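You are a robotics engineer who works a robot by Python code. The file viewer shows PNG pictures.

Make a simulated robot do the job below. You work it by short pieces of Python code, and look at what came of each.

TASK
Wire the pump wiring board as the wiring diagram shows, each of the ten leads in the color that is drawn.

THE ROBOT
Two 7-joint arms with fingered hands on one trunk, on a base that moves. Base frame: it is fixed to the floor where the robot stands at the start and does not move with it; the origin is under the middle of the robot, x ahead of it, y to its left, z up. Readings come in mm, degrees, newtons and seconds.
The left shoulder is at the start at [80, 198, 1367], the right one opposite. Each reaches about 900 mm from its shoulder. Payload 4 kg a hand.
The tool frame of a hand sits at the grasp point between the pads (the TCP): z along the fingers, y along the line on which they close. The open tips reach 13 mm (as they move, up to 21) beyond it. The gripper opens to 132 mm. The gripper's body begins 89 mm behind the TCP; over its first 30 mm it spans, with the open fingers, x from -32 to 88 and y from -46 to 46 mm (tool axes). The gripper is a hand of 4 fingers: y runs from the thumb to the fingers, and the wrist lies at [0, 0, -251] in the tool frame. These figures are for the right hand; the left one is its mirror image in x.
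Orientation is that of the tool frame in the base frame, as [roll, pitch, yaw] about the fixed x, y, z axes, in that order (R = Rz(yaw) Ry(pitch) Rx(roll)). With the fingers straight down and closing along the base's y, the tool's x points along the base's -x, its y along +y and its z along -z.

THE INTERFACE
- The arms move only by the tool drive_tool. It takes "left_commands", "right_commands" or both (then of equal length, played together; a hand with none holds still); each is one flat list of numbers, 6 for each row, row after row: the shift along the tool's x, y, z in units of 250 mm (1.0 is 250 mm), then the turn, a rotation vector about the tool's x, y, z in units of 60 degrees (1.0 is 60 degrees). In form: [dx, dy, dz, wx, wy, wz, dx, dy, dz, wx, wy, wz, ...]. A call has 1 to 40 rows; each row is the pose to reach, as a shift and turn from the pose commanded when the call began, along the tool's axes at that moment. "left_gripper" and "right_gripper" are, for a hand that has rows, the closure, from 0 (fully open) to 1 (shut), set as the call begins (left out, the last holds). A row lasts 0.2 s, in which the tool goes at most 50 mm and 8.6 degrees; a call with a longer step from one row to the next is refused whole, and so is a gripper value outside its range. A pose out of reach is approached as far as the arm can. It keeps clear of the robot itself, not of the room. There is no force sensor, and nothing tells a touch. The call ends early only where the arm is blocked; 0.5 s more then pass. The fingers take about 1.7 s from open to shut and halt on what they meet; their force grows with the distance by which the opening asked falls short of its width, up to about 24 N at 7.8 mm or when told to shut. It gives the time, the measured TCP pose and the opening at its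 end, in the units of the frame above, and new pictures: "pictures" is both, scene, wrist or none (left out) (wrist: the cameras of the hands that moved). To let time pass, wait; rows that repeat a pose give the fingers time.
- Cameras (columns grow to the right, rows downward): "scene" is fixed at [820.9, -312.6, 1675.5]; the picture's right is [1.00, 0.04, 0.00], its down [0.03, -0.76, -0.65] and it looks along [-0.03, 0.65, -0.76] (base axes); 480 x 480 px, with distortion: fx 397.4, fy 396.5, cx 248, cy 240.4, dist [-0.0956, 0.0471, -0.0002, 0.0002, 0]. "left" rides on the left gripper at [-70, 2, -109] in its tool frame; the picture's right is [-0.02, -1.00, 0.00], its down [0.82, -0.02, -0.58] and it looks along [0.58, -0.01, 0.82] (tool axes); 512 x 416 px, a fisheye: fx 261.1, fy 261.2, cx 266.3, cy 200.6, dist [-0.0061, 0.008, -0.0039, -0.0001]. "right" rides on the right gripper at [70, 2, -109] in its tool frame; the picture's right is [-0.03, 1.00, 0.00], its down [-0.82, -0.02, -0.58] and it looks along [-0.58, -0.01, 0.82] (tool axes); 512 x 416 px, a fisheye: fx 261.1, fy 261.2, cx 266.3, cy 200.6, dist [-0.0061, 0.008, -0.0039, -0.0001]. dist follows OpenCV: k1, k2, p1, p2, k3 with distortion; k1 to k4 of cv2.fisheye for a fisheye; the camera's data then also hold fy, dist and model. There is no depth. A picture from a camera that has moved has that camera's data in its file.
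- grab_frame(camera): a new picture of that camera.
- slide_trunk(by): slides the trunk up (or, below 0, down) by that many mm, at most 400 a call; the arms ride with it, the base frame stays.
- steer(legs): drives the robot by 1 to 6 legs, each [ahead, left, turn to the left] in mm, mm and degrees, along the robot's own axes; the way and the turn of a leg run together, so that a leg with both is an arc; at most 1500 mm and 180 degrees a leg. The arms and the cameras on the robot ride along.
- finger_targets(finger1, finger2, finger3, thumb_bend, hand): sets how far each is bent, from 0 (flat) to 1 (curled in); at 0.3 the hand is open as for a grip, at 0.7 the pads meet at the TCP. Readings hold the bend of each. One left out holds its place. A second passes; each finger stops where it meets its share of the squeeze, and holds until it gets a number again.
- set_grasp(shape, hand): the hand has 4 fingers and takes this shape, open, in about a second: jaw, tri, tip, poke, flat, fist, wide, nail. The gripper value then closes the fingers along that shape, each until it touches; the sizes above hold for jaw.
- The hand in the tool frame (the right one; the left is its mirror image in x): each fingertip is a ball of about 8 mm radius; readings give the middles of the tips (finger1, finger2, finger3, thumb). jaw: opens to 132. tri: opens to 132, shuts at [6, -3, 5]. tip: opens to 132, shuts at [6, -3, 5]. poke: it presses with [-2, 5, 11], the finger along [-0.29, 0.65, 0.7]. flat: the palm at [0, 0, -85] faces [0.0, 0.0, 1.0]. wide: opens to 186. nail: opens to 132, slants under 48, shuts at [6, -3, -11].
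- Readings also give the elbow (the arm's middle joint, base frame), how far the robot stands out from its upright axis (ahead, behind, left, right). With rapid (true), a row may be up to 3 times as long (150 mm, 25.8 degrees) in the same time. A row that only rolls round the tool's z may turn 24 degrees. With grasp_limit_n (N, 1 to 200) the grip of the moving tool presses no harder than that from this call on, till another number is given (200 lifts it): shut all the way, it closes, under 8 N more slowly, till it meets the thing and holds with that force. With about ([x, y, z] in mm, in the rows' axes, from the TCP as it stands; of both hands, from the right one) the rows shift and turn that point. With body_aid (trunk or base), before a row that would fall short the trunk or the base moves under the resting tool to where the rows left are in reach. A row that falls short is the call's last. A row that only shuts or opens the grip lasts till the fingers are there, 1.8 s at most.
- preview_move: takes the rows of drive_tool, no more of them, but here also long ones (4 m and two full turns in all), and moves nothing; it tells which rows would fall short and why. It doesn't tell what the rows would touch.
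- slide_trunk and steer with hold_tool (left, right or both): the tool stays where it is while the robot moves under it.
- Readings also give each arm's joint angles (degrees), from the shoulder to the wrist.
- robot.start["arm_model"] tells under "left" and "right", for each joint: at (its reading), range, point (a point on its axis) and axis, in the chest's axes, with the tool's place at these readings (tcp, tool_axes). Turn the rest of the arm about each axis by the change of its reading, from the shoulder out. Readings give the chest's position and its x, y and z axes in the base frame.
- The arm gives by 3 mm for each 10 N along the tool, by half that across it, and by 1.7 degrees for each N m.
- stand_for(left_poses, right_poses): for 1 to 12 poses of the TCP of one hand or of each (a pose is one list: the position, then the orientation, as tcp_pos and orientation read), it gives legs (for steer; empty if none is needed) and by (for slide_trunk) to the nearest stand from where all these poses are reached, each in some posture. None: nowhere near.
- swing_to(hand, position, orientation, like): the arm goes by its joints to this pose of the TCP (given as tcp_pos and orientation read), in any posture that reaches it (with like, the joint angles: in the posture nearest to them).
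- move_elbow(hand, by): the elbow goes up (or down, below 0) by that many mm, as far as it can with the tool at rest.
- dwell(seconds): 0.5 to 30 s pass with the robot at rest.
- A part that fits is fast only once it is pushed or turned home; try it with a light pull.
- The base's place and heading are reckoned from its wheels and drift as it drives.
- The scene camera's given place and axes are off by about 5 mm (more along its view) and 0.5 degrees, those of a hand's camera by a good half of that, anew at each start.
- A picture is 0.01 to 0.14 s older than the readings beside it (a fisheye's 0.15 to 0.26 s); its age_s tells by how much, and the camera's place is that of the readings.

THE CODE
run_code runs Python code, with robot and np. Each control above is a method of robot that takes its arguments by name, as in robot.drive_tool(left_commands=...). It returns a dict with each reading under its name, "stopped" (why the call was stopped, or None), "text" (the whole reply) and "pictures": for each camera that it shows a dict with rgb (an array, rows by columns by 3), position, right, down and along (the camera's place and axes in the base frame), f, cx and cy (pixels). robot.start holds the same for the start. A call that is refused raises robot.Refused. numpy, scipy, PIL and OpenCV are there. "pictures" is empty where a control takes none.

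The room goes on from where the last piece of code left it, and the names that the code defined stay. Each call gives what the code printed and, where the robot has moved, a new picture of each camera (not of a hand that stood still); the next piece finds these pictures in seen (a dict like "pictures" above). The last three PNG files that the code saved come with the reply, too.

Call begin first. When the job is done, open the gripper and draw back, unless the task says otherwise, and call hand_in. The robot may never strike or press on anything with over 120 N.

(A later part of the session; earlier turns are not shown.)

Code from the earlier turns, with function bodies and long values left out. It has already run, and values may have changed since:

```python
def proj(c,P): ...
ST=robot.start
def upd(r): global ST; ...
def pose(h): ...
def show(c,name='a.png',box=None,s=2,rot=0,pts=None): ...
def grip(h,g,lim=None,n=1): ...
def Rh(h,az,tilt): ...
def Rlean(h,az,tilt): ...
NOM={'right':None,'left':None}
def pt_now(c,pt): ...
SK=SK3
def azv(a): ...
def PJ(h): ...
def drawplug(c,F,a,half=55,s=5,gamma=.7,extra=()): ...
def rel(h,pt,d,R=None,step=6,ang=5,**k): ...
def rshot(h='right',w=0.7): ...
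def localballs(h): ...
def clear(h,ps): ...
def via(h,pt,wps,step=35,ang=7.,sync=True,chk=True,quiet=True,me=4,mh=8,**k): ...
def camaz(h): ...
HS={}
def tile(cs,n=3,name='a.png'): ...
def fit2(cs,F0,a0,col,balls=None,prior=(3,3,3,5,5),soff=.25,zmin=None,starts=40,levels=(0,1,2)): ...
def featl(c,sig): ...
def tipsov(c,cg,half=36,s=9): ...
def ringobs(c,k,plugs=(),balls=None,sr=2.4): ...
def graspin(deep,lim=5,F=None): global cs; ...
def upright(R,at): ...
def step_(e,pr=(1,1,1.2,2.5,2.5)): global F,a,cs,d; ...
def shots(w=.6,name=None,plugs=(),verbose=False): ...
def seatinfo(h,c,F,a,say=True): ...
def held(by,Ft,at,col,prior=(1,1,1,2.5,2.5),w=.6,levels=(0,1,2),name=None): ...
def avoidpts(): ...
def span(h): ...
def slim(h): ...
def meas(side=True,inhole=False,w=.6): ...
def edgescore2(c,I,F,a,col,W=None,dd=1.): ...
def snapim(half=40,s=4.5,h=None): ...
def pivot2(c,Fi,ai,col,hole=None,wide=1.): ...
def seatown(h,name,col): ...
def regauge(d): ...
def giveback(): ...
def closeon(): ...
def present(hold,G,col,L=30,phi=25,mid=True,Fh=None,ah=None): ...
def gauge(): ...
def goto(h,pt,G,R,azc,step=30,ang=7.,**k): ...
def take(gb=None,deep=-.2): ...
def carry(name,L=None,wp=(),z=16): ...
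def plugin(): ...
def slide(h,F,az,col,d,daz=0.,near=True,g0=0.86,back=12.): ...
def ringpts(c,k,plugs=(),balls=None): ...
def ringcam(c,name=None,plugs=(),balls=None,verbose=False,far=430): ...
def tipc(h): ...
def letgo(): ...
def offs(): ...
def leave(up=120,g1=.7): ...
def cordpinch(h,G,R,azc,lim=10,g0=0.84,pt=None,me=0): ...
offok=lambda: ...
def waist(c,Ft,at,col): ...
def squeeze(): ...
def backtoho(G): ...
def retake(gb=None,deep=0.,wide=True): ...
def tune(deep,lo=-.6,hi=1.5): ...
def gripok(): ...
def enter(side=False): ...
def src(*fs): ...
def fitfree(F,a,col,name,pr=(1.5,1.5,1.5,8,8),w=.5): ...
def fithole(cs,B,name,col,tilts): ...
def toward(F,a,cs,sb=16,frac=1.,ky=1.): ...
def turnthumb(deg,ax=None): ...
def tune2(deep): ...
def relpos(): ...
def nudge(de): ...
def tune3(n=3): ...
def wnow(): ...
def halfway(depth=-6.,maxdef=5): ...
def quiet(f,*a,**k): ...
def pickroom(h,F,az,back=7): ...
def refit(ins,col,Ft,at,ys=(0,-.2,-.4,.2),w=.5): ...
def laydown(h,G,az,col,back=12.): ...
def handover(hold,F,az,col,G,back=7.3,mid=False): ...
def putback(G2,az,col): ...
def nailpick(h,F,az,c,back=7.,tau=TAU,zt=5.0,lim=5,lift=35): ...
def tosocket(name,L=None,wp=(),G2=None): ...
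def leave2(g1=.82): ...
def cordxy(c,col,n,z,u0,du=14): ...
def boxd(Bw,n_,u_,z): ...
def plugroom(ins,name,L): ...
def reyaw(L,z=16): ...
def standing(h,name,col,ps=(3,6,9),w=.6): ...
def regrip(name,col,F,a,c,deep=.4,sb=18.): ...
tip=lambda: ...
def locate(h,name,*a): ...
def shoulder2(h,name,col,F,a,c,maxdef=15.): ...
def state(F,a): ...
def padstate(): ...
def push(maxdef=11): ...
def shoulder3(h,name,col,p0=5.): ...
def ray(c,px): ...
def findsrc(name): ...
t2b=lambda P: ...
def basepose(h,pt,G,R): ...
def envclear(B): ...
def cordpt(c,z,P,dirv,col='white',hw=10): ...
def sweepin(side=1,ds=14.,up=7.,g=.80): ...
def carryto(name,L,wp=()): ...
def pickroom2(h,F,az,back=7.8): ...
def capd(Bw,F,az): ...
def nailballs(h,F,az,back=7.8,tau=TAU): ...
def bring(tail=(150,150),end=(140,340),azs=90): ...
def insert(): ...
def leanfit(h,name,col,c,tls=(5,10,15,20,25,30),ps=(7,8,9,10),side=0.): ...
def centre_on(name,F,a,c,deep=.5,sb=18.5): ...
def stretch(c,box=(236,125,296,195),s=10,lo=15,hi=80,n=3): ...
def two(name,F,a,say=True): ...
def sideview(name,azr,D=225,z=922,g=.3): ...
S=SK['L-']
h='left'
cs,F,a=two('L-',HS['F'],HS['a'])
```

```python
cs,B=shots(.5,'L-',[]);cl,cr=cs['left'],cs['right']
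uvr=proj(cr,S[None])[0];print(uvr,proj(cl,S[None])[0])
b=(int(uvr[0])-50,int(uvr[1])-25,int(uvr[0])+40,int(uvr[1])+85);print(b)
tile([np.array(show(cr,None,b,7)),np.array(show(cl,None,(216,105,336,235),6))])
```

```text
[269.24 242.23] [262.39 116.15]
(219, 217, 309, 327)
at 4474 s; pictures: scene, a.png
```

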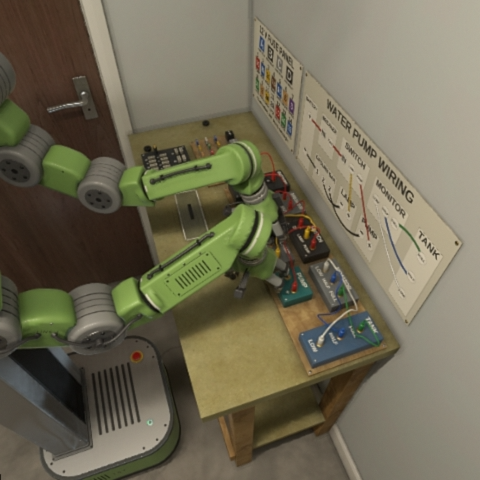

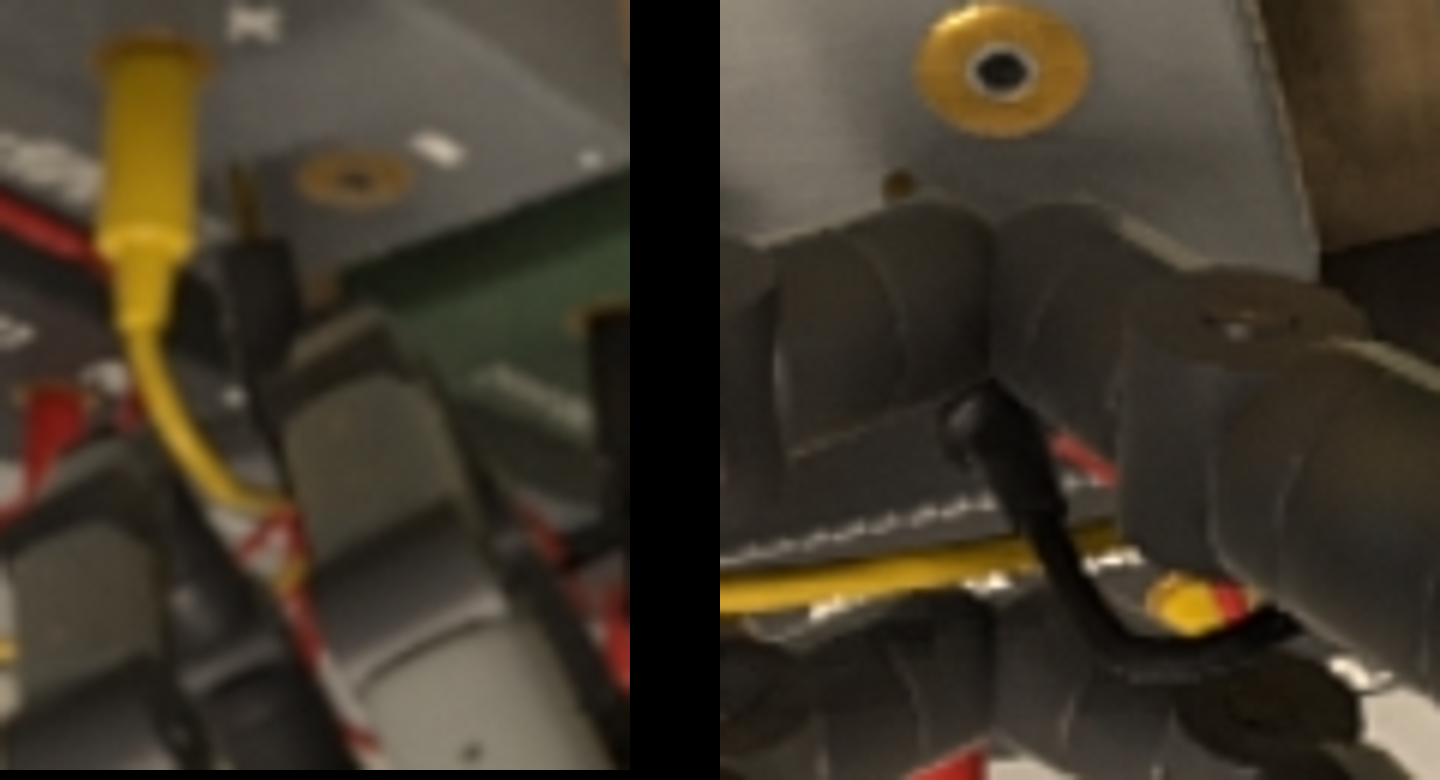

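```python
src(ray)
def tri2(cs_,uvs):
    A=np.zeros((3,3));b_=np.zeros(3);ds=[]
    for c_,uv in zip(cs_,uvs):
        d=np.array(ray(c_,np.array([uv],float))).reshape(-1)[-3:];d=d/np.linalg.norm(d);M=np.eye(3)-np.outer(d,d);A+=M;b_+=M@c_['position'];ds.append((M,c_['position']))
    X=np.linalg.solve(A,b_);return X,[round(float(np.linalg.norm(M@(X-p))),1) for M,p in ds]
pl=lambda x,y:(216+(x-720)/6-.5,105+y/6-.5);pr=lambda x,y:(219+x/7-.5,217+y/7-.5)
tipX,r1=tri2([cl,cr],[pl(899,180),pr(240,168)]);rearX,r2=tri2([cl,cr],[pl(990,425),pr(278,385)]);print(tipX-S,r1,rearX-S,r2,np.linalg.norm(tipX-rearX))
a0=(tipX-rearX)/np.linalg.norm(tipX-rearX);F0=tipX-a0*12
cs,F,a=two('L-',F0,a0);print(a,F+a*12-S)
tile([drawplug(cs['left'],F,a,half=70,s=4,extra=[S]),drawplug(cs['right'],F,a,half=40,s=7,extra=[S])])
```

```text
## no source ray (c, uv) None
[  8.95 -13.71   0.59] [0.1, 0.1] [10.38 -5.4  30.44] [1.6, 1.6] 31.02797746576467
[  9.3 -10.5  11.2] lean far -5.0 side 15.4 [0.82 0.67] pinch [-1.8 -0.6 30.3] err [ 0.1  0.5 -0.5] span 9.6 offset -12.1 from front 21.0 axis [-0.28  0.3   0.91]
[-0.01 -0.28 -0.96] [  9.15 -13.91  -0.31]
at 4475 s; pictures: scene, a.png
```

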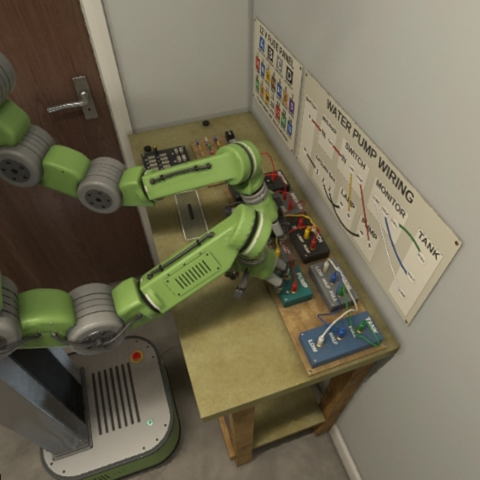

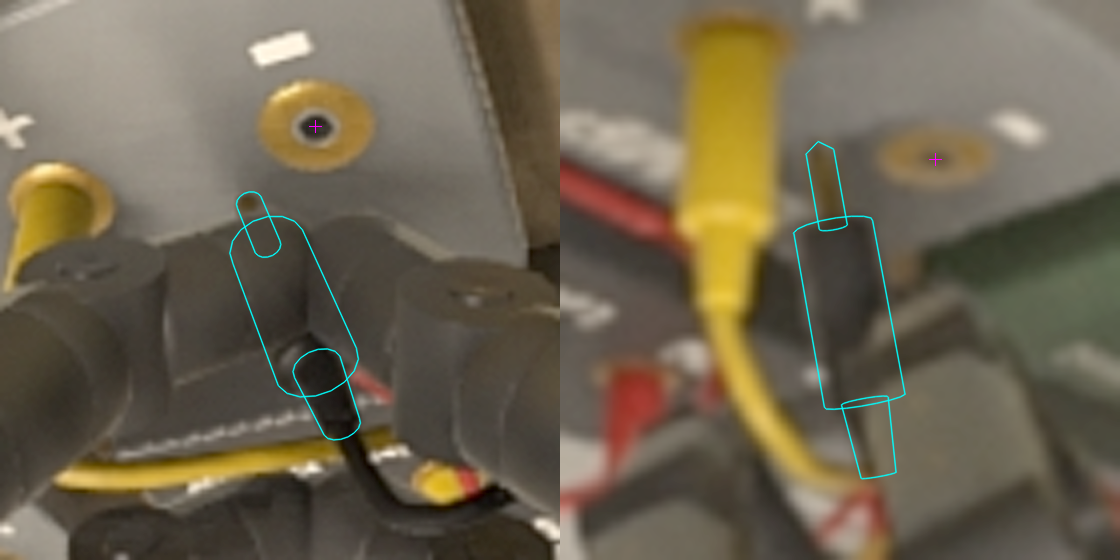

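```python
def both2(F,a): 
    tile([drawplug(cs['left'],F,a,half=70,s=4,extra=[S]),drawplug(cs['right'],F,a,half=40,s=7,extra=[S])])
grip(h,.965,lim=200);print(span(h));cs,F,a=two('L-',F,a);both2(F,a)
```

```text
19.6
[  8.8 -10.3  11. ] lean far -6.1 side 20.4 [0.78 0.64] pinch [-1.8 -0.6 30.3] err [ 0.1  0.5 -0.5] span 19.9 offset -11.1 from front 21.2 axis [-0.25  0.39  0.89]
at 4477 s; pictures: scene, left, a.png
```

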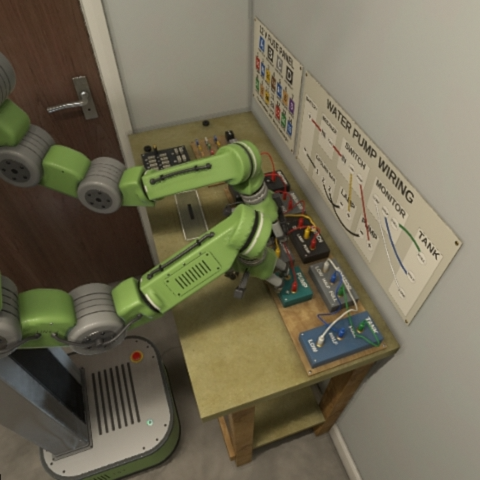

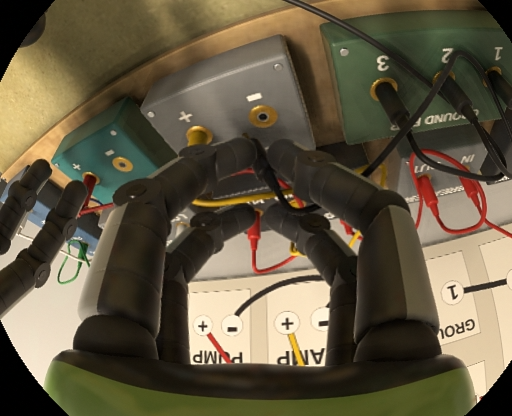

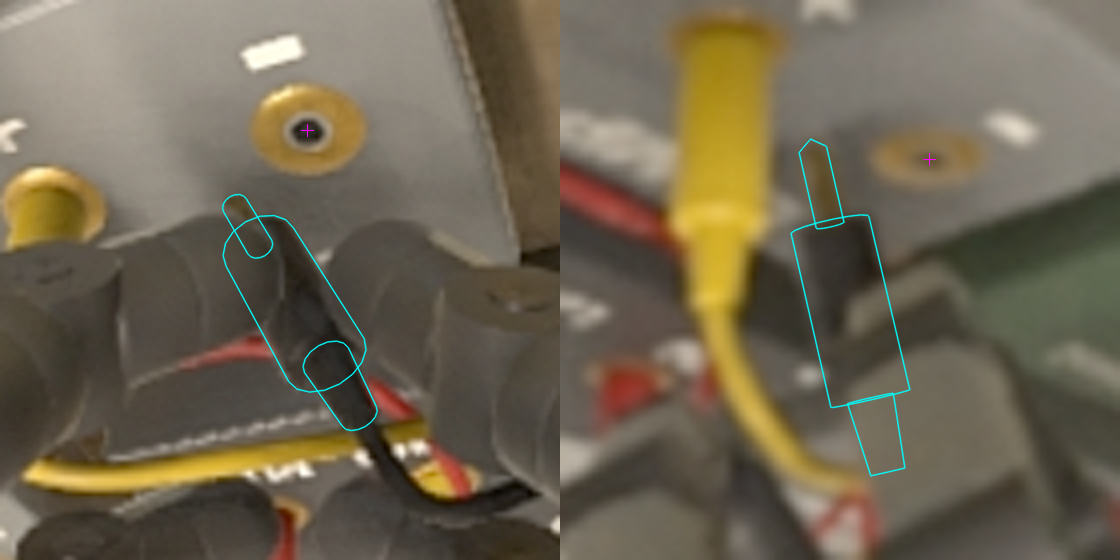

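```python
grip(h,.90,lim=200);print(span(h));tp=F+a*12;a0=a+np.array([0,-.1,0]);a0/=np.linalg.norm(a0);cs,F,a=two('L-',tp-a0*12,a0);both2(F,a)
```

```text
29.0
[  8.8 -10.3  11.2] lean far -7.2 side 20.8 [0.74 0.68] pinch [-1.8 -0.6 30.3] err [ 0.1  0.4 -0.5] span 29.0 offset -10.5 from front 21.3 axis [-0.23  0.4   0.89]
at 4479 s; pictures: scene, left, a.png
```

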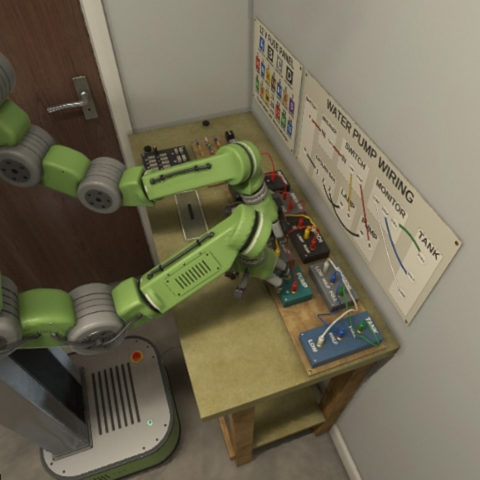

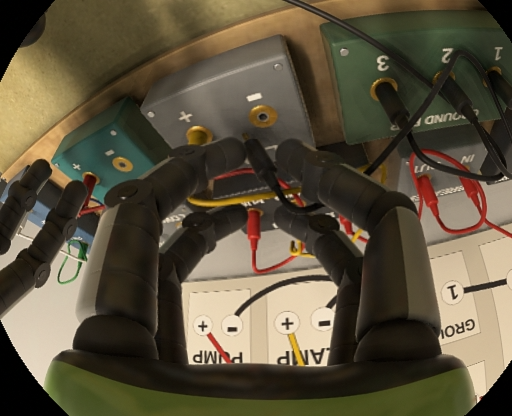

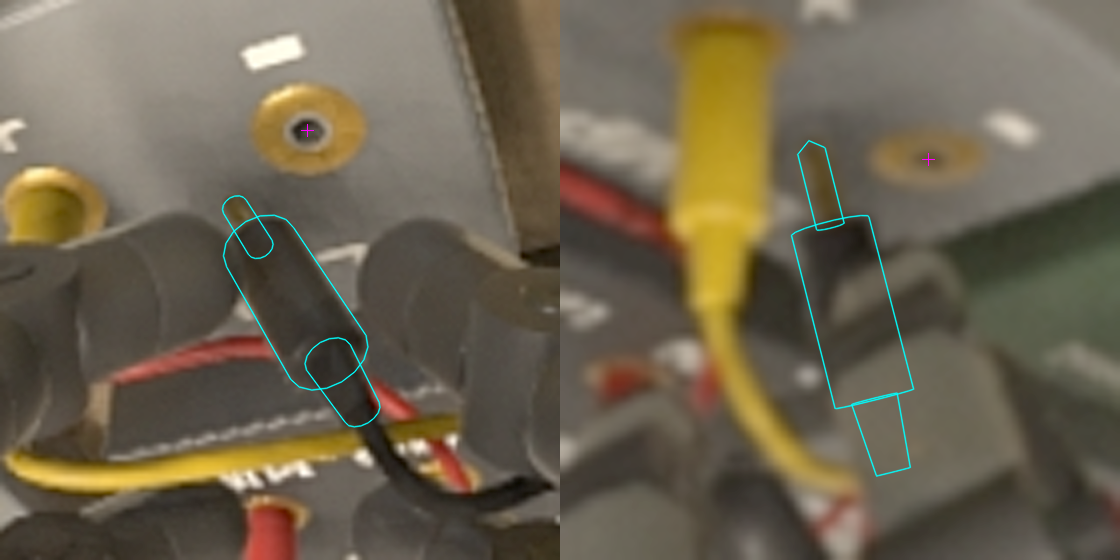

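```python
def roomnow(d=(0,0,0),names=('L+','G3')):
    P,R=pose(h);L_=localballs(h);Bw=np.c_[L_[:,:3]@R.T+P+np.array(d),L_[:,3]];o=[]
    for k in names:
        S_=SK[k]
        for zt,r in((22,5.3),(33,3.3),(45,2)):
            dd=np.c_[Bw[:,0]-S_[0],Bw[:,1]-S_[1],np.maximum(Bw[:,2]-S_[2]-zt,0)];o.append(round(float(np.min(np.linalg.norm(dd,axis=1)-Bw[:,3]-r)),1))
    return o
ex=-azv(camaz(h));ey=np.cross([0,0,1.],ex);G=F-a*18.;e=G-pt_now(cs[h],PJ(h));print('to body',e.round(1),e@ex,e@ey)
print(roomnow(),roomnow(e),roomnow(e-ey*5))
grip(h,.87,lim=200)
rel(h,PJ(h),ex*4+[0,0,-1],step=1.5);cs,F,a=two('L-',F,a);both2(F,a)
```

```text
to body [10.7 -2.7 -2.5] 10.966646107657704 1.1798203580534816
[14.1, 11.5, 5.6, 27.5, 24.0, 19.4] [6.7, 2.2, 1.1, 30.4, 26.6, 21.8] [3.9, -0.2, 0.1, 33.9, 30.2, 25.2]
[ 8.6 -9.9  9.7] lean far -11.3 side 19.3 [0.75 0.53] pinch [ 1.5 -1.9 30. ] err [ 1.4 -1.2 -0.1] span 33.9 offset -5.0 from front 22.3 axis [-0.16  0.37  0.91]
at 4481 s; pictures: scene, left, a.png
```

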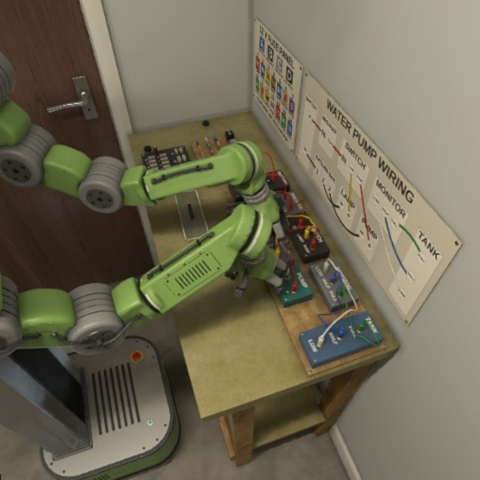

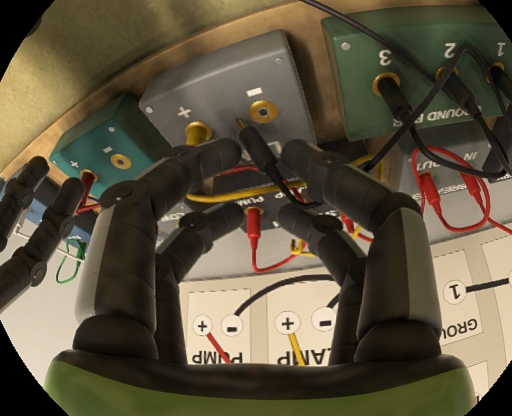

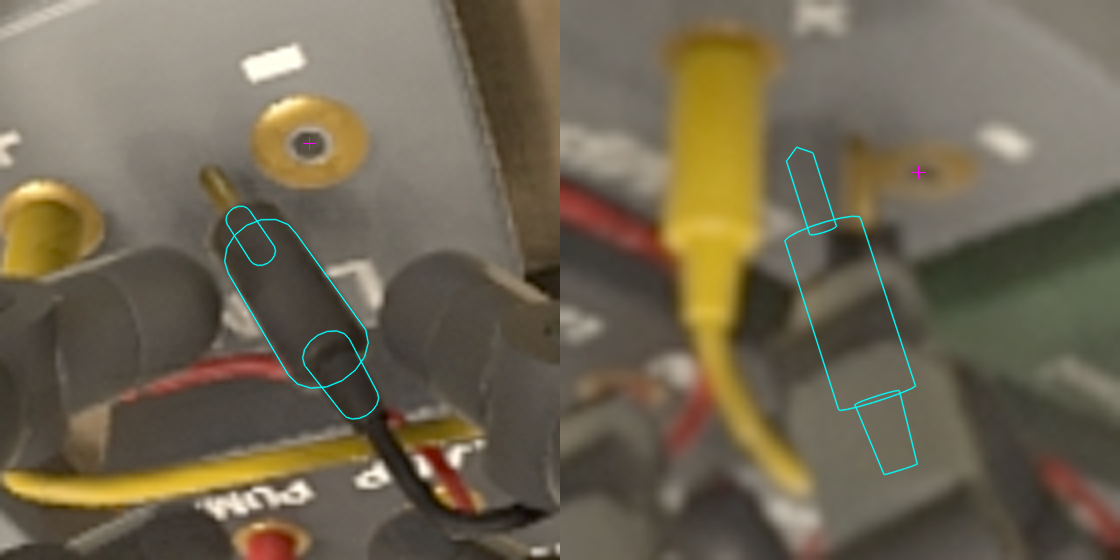

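```python
cs,B=shots(.5,'L-',[]);cl,cr=cs['left'],cs['right']
best=[]
for dn in(-2,2,6):
  for du in(-18,-14):
    tp=S+[dn,du,0.5];Q=S+[7,-1,31];a0=(tp-Q)/np.linalg.norm(tp-Q)
    F1,a1,sc,_=fit2([cl,cr],tp-a0*12,a0,'black',B,(2,2,1.2,5,5),zmin=S[2]+5);best.append((sum(sc),F1,a1));print(dn,du,(F1+a1*12-S).round(1),a1.round(2),sc)
_,F,a=max(best,key=lambda t:t[0]);cs,F,a=two('L-',F,a);both2(F,a)
```

```text
-2 -18 [  0.6 -14.7   0.3] [-0.16 -0.4  -0.9 ] [0.85 0.82]
-2 -14 [  0.7 -14.6   0.3] [-0.15 -0.4  -0.9 ] [0.84 0.82]
2 -18 [  1.  -14.7   0.3] [-0.14 -0.4  -0.91] [0.88 0.81]
2 -14 [  1.  -14.6   0.4] [-0.14 -0.4  -0.91] [0.85 0.86]
6 -18 [  1.2 -14.6   0.3] [-0.13 -0.4  -0.91] [0.88 0.81]
6 -14 [  1.3 -14.3   0.5] [-0.12 -0.39 -0.91] [0.85 0.83]
[ 2.8 -9.7 11.1] lean far -0.2 side 23.7 [0.77 0.7 ] pinch [ 1.5 -1.9 29.9] err [ 1.4 -1.2 -0.1] span 33.9 offset -3.9 from front 20.0 axis [-0.34  0.45  0.83]
at 4483 s; pictures: scene, a.png
```

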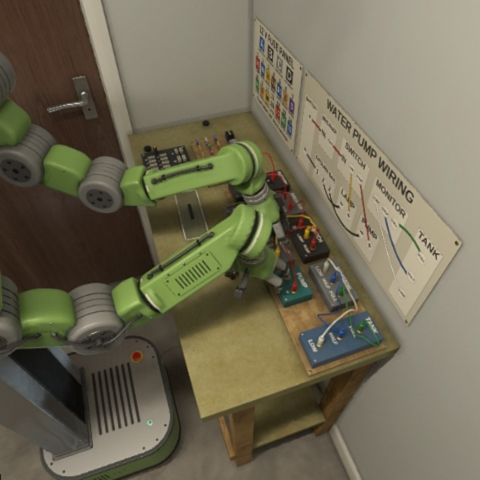

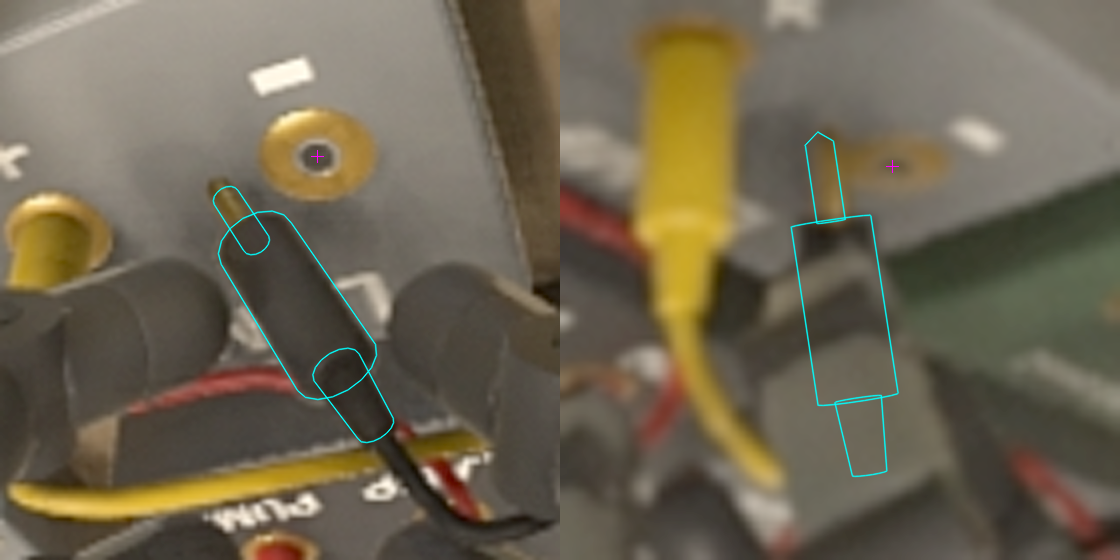

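```python
def refit(F,a):
    global cs
    cs,B=shots(.5,'L-',[(F,a)]);best=[]
    for dn,du in((0,0),(-3,0),(0,-3),(-3,-3)):
        tp=F+a*12+[dn,du,0];Q=F-a*20;a0=(tp-Q)/np.linalg.norm(tp-Q)
        F1,a1,sc,_=fit2([cs['left'],cs['right']],tp-a0*12,a0,'black',B,(1.5,1.5,1.,4,4),zmin=S[2]+5);best.append((sc[0]+.5*sc[1],F1,a1,sc));print((F1+a1*12-S).round(1),a1.round(2),sc,end=' ');seatinfo(h,cs['left'],F1,a1)
    _,F,a,sc=max(best,key=lambda t:t[0]);return F,a
rel(h,PJ(h),ex*3.2+[0,0,-2.5],step=1.5);F,a=refit(F,a);both2(F,a)
```

```text
[  1.9 -16.2  -1. ] [-0.09 -0.44 -0.89] [0.77 0.62] span 33.9 offset 0.4 from front 18.1 axis [-0.27  0.47  0.84]
[ -6.5 -16.2   0.3] [-0.31 -0.43 -0.84] [0.83 0.72] span 33.9 offset 1.6 from front 18.8 axis [-0.45  0.54  0.71]
[ -4.9 -16.8  -0.4] [-0.25 -0.45 -0.86] [0.85 0.68] span 33.9 offset 1.8 from front 19.0 axis [-0.39  0.53  0.75]
[ -6.6 -16.3   0.1] [-0.32 -0.43 -0.84] [0.84 0.73] span 33.9 offset 1.3 from front 19.0 axis [-0.46  0.55  0.7 ]
at 4486 s; pictures: scene, left, a.png
```

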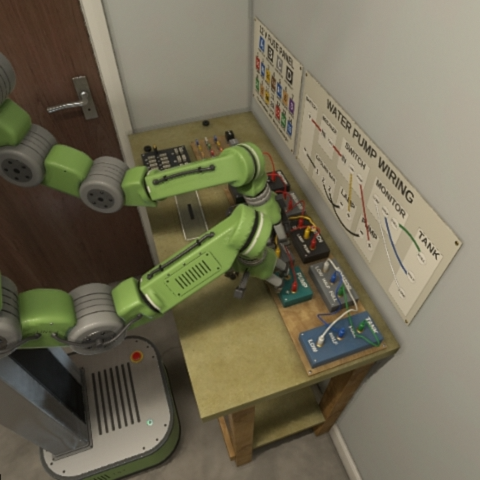

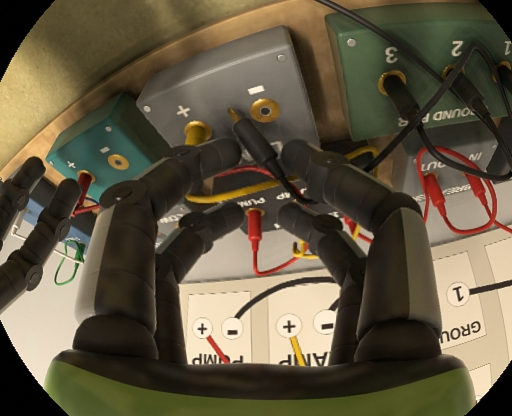

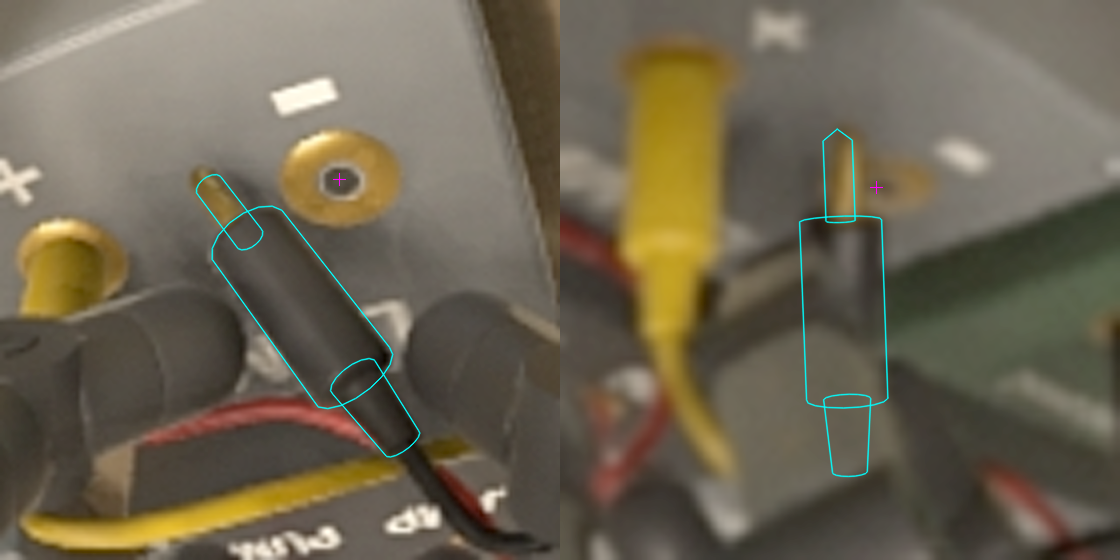

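```python
d=-ey*2.5+[0,0,-2]-ex*1.2;print(roomnow(),roomnow(d))
rel(h,PJ(h),d,step=1.5);F,a=refit(F,a);both2(F,a)
```

```text
[4.1, 1.4, 2.4, 28.3, 24.9, 20.4] [2.7, 1.7, 3.0, 28.7, 25.3, 20.6]
[ -9.7 -18.7   1.1] [-0.45 -0.46 -0.77] [0.7  0.73] span 33.9 offset -0.2 from front 16.9 axis [-0.52  0.61  0.59]
[-10.3 -19.8   0. ] [-0.35 -0.48 -0.8 ] [0.81 0.74] span 33.9 offset 2.8 from front 18.3 axis [-0.45  0.6   0.66]
[ -9.8 -19.9  -0.1] [-0.33 -0.49 -0.81] [0.84 0.72] span 33.9 offset 3.2 from front 18.2 axis [-0.43  0.6   0.68]
[-10.2 -19.9  -0.1] [-0.35 -0.48 -0.8 ] [0.81 0.74] span 33.9 offset 2.8 from front 18.5 axis [-0.45  0.6   0.66]
at 4488 s; pictures: scene, a.png
```

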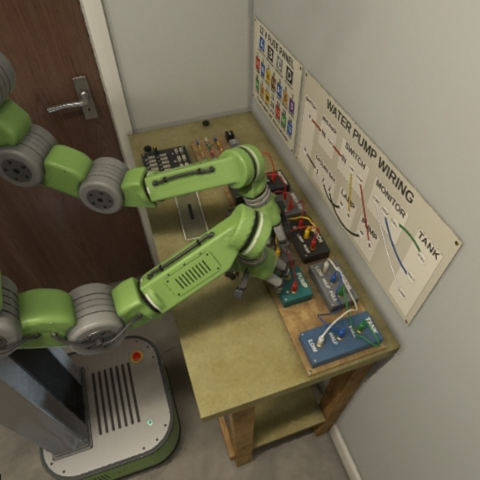

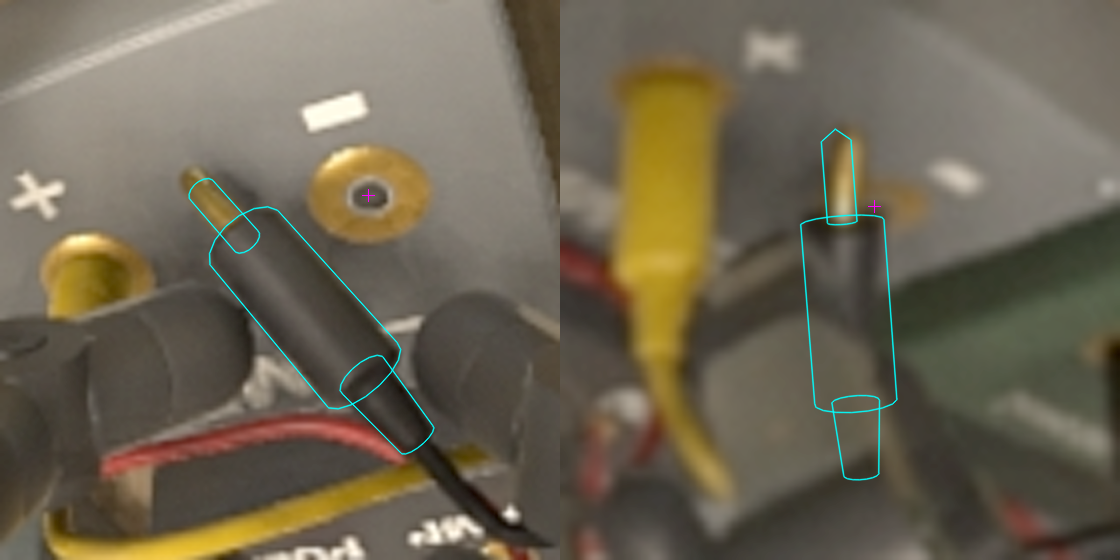

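```python
grip(h,1.0,lim=4);grip(h,1.0);print(span(h),ST['left_fingertips']);F,a=refit(F,a);both2(F,a)
```

```text
25.3 [[-18.4, 11.8, 5.4], [18.3, 5.8, 4.9], [18.0, -5.7, 4.5], [-17.6, -13.5, 5.1]]
[-12.7 -14.8  -2.6] [-0.34 -0.31 -0.89] [0.8  0.47] span 23.2 offset 5.5 from front 19.5 axis [-0.52  0.44  0.73]
[-15.  -14.6  -2. ] [-0.47 -0.3  -0.83] [0.78 0.54] span 23.2 offset 3.1 from front 20.5 axis [-0.63  0.47  0.62]
[-12.6 -22.   -0.3] [-0.37 -0.51 -0.77] [0.57 0.43] span 23.2 offset 3.8 from front 20.7 axis [-0.45  0.63  0.63]
[-13.5 -22.1   0.2] [-0.42 -0.52 -0.74] [0.57 0.43] span 23.2 offset 2.9 from front 20.8 axis [-0.48  0.66  0.58]
at 4490 s; pictures: scene, left, a.png
```

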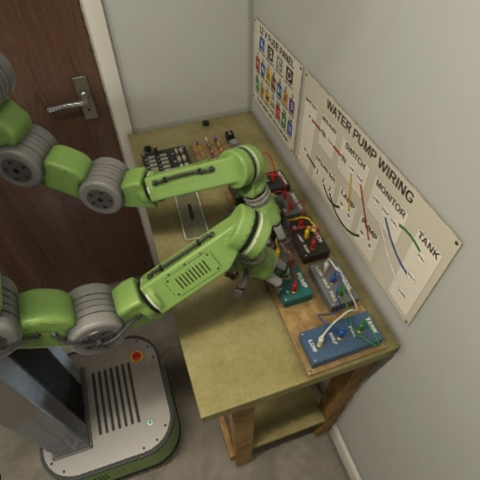

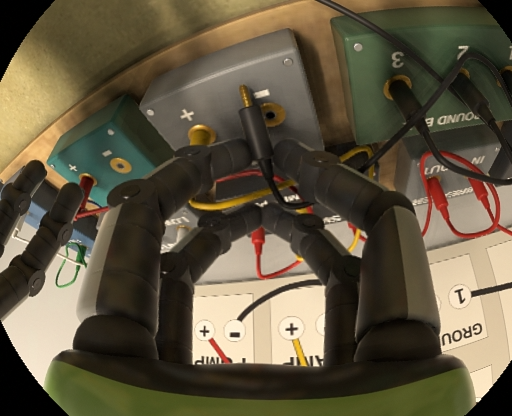

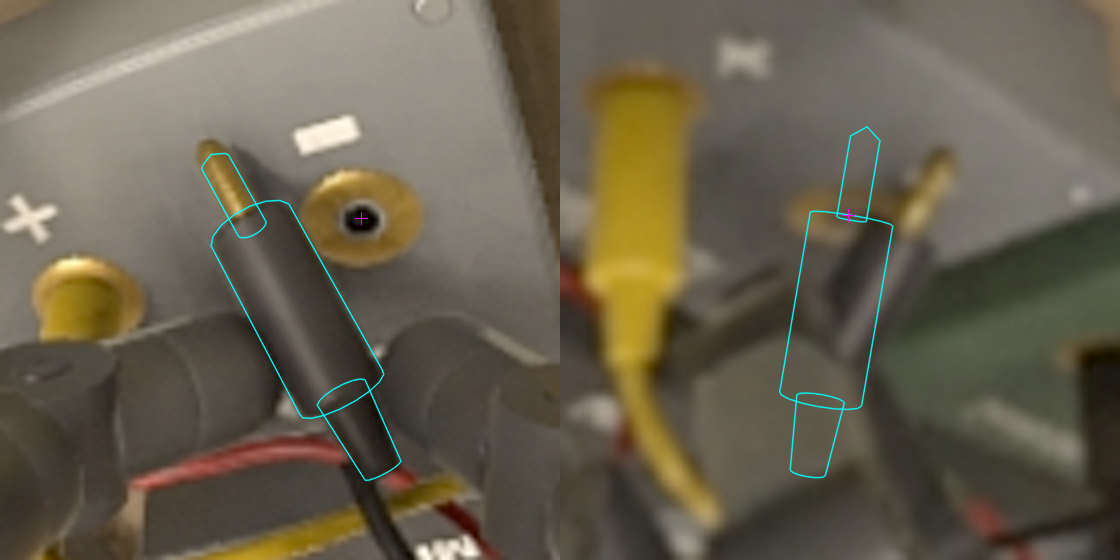

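```python
rel(h,PJ(h),[-6,3,32],step=6);print(span(h))
az0=camaz(h);print(az0)
via(h,PJ(h),[(np.array([255,355,952.]),None),(np.array([205,388,930.]),Rh(h,az0+40,-22)),(np.array([186,398,900.]),Rh(h,az0+50,-18))],step=10,me=0,mh=5);print(span(h))
c=rshot(h,.5);tile([np.array(show(c,None,(0,0,512,416),1.5))])
```

```text
23.2
159.60824262475015
23.2
at 4496 s; pictures: scene, left, a.png
```

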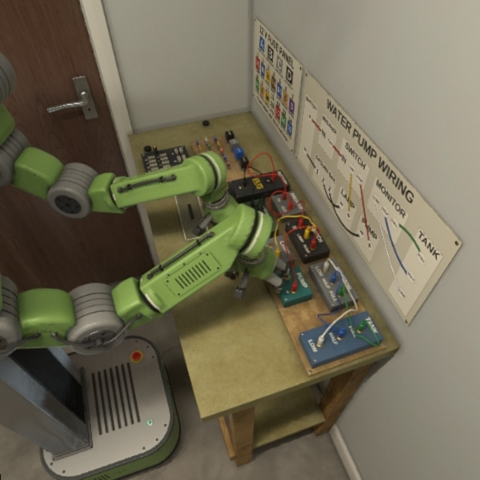

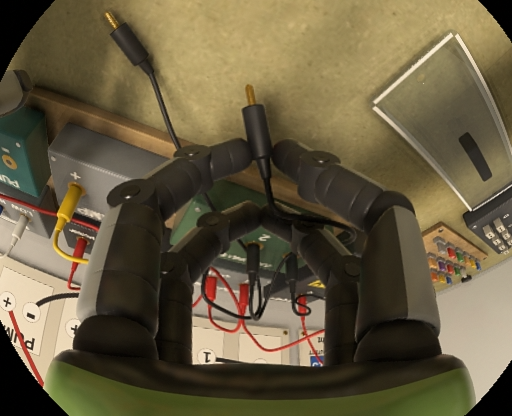

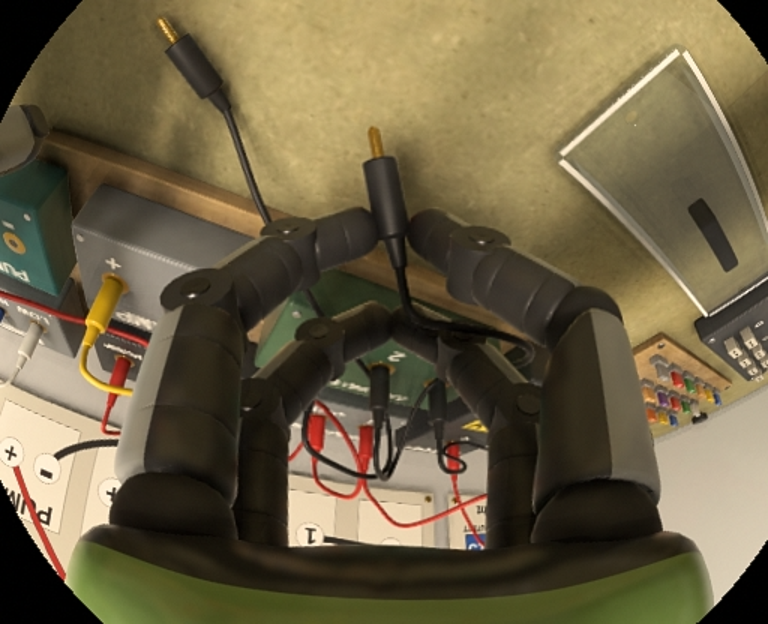

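```python
via(h,PJ(h),[(np.array([183,397,876.]),None)],step=6,me=0,mh=5);c1=rshot(h,.5)
grip(h,.84,lim=200);c2=rshot(h,.5);grip(h,.72);rel(h,PJ(h),[0,0,50],step=8);c=rshot(h,.5)
tile([np.array(show(k,None,(0,0,512,416),1.1)) for k in(c1,c2,c)],3)
```

```text
at 4502 s; pictures: scene, left, a.png
```

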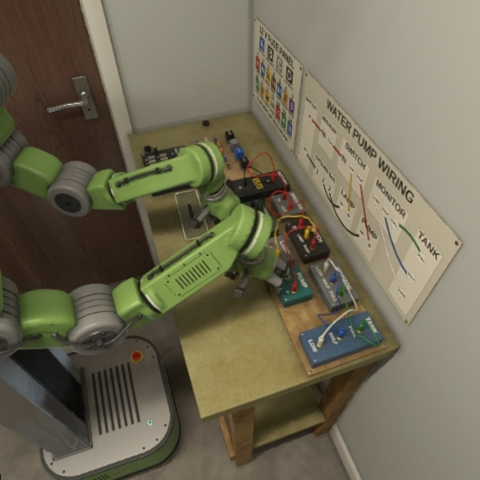

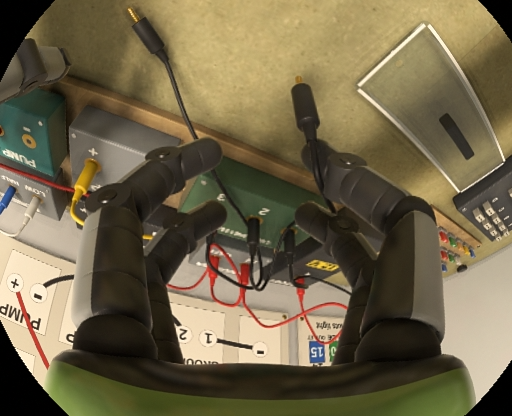

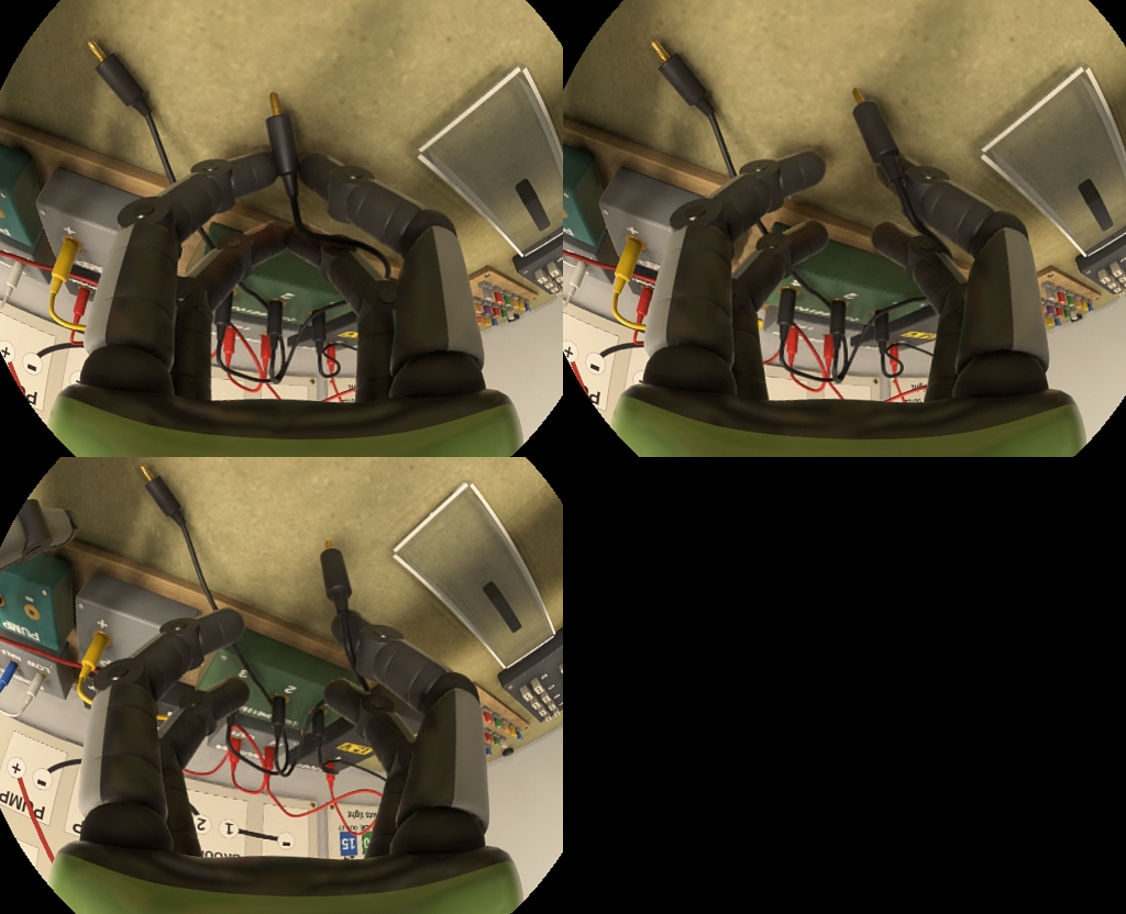

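```python
rel(h,PJ(h),[0,0,-36],step=8);c1=rshot(h,.5);print(envclear(np.c_[localballs(h)[:,:3]@pose(h)[1].T+pose(h)[0],localballs(h)[:,3]]))
grip(h,.55);c2=rshot(h,.5);grip(h,.35);c3=rshot(h,.5)
tile([np.array(show(k,None,(0,0,512,416),1.1)) for k in(c1,c2,c3)],3)
```

```text
(np.float64(17.78990133414521), 'box2')
at 4506 s; pictures: scene, left, a.png
```

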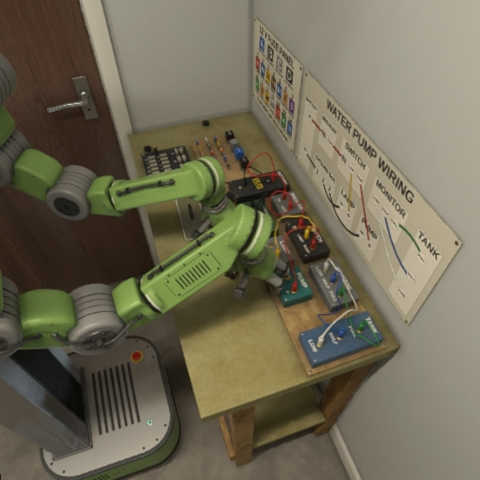

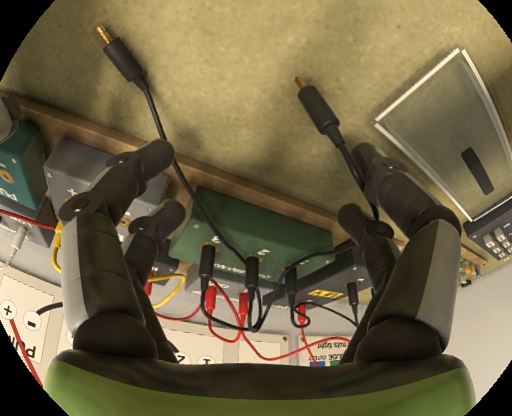

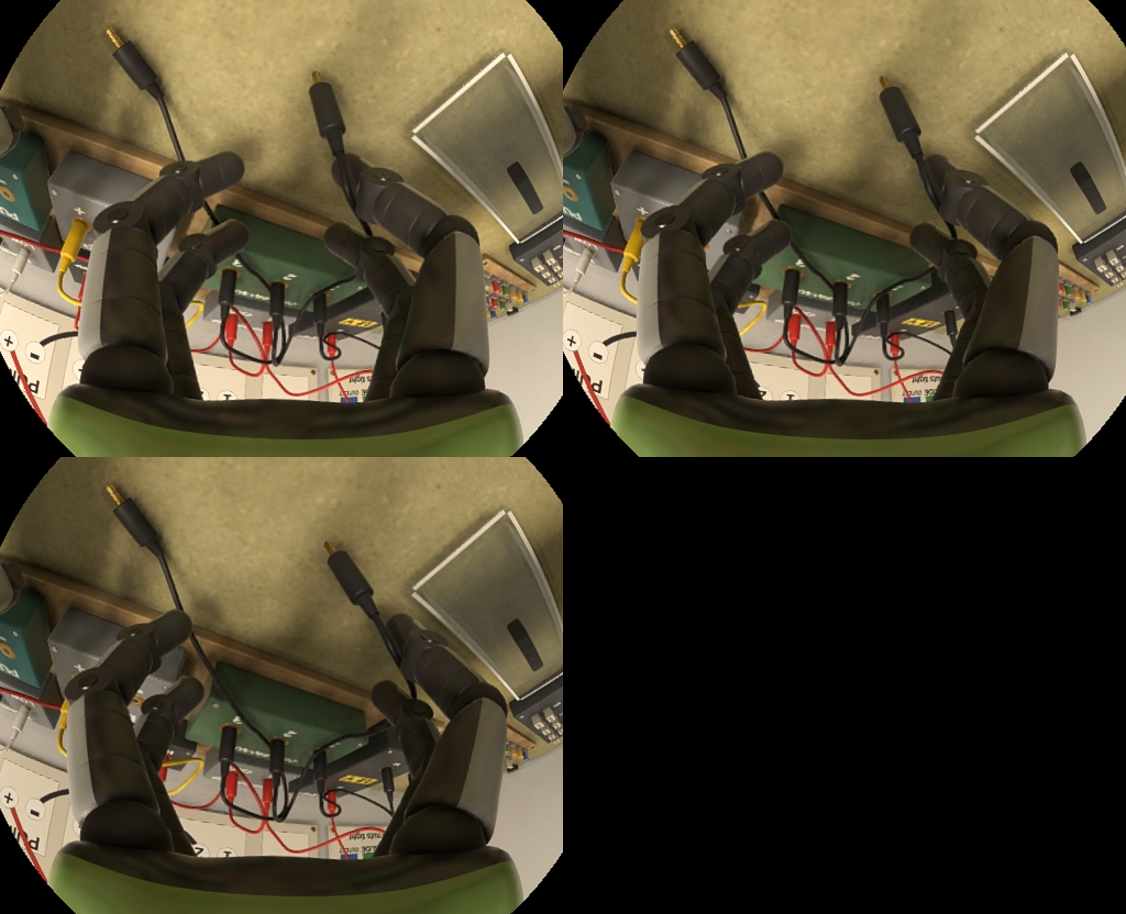

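```python
rel(h,PJ(h),[0,0,14],step=7)
upd(robot.finger_targets(thumb_bend=0.12,finger3=0.12,hand='left'));print(ST['left_fingertips']);c1=rshot(h,.5)
tile([np.array(show(c1,None,(0,0,512,416),1.4))])
```

```text
[[-17.7, 49.8, 4.3], [18.1, 49.9, 5.7], [18.2, -79.6, 1.5], [-18.1, -82.2, 0.9]]
at 4509 s; pictures: scene, left, a.png
```

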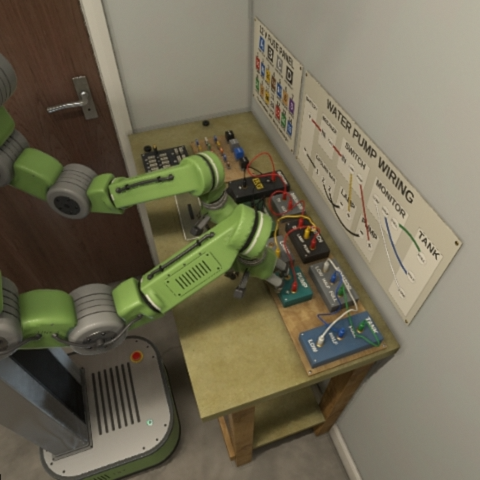

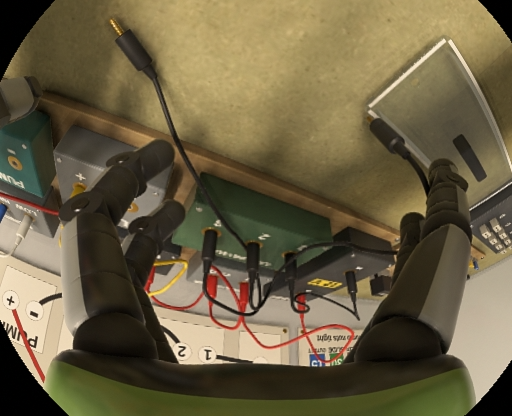

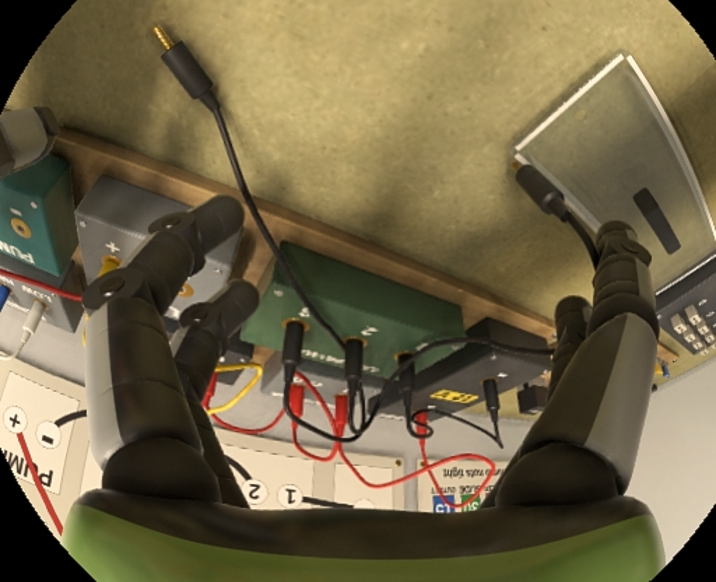

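```python
rel('right',np.zeros(3),[-15,-15,70],step=15);goto('right',PJ('right'),np.array([150,120,1040.]),Rh('right',200,-10),200)
rel(h,PJ(h),[6,-20,8],step=7);rel(h,PJ(h),[10,-35,0],step=8);c1=rshot(h,.5)
upd(robot.finger_targets(finger3=0.5,hand='left'));print(ST['left_fingertips']);c2=rshot(h,.5)
tile([np.array(show(k,None,(0,0,512,416),1.3)) for k in(c1,c2)])
```

```text
[[-17.7, 49.8, 4.3], [18.1, 49.9, 5.7], [18.0, -65.5, 8.3], [-18.3, -91.8, -5.0]]
at 4521 s; pictures: scene, right, left, a.png
```

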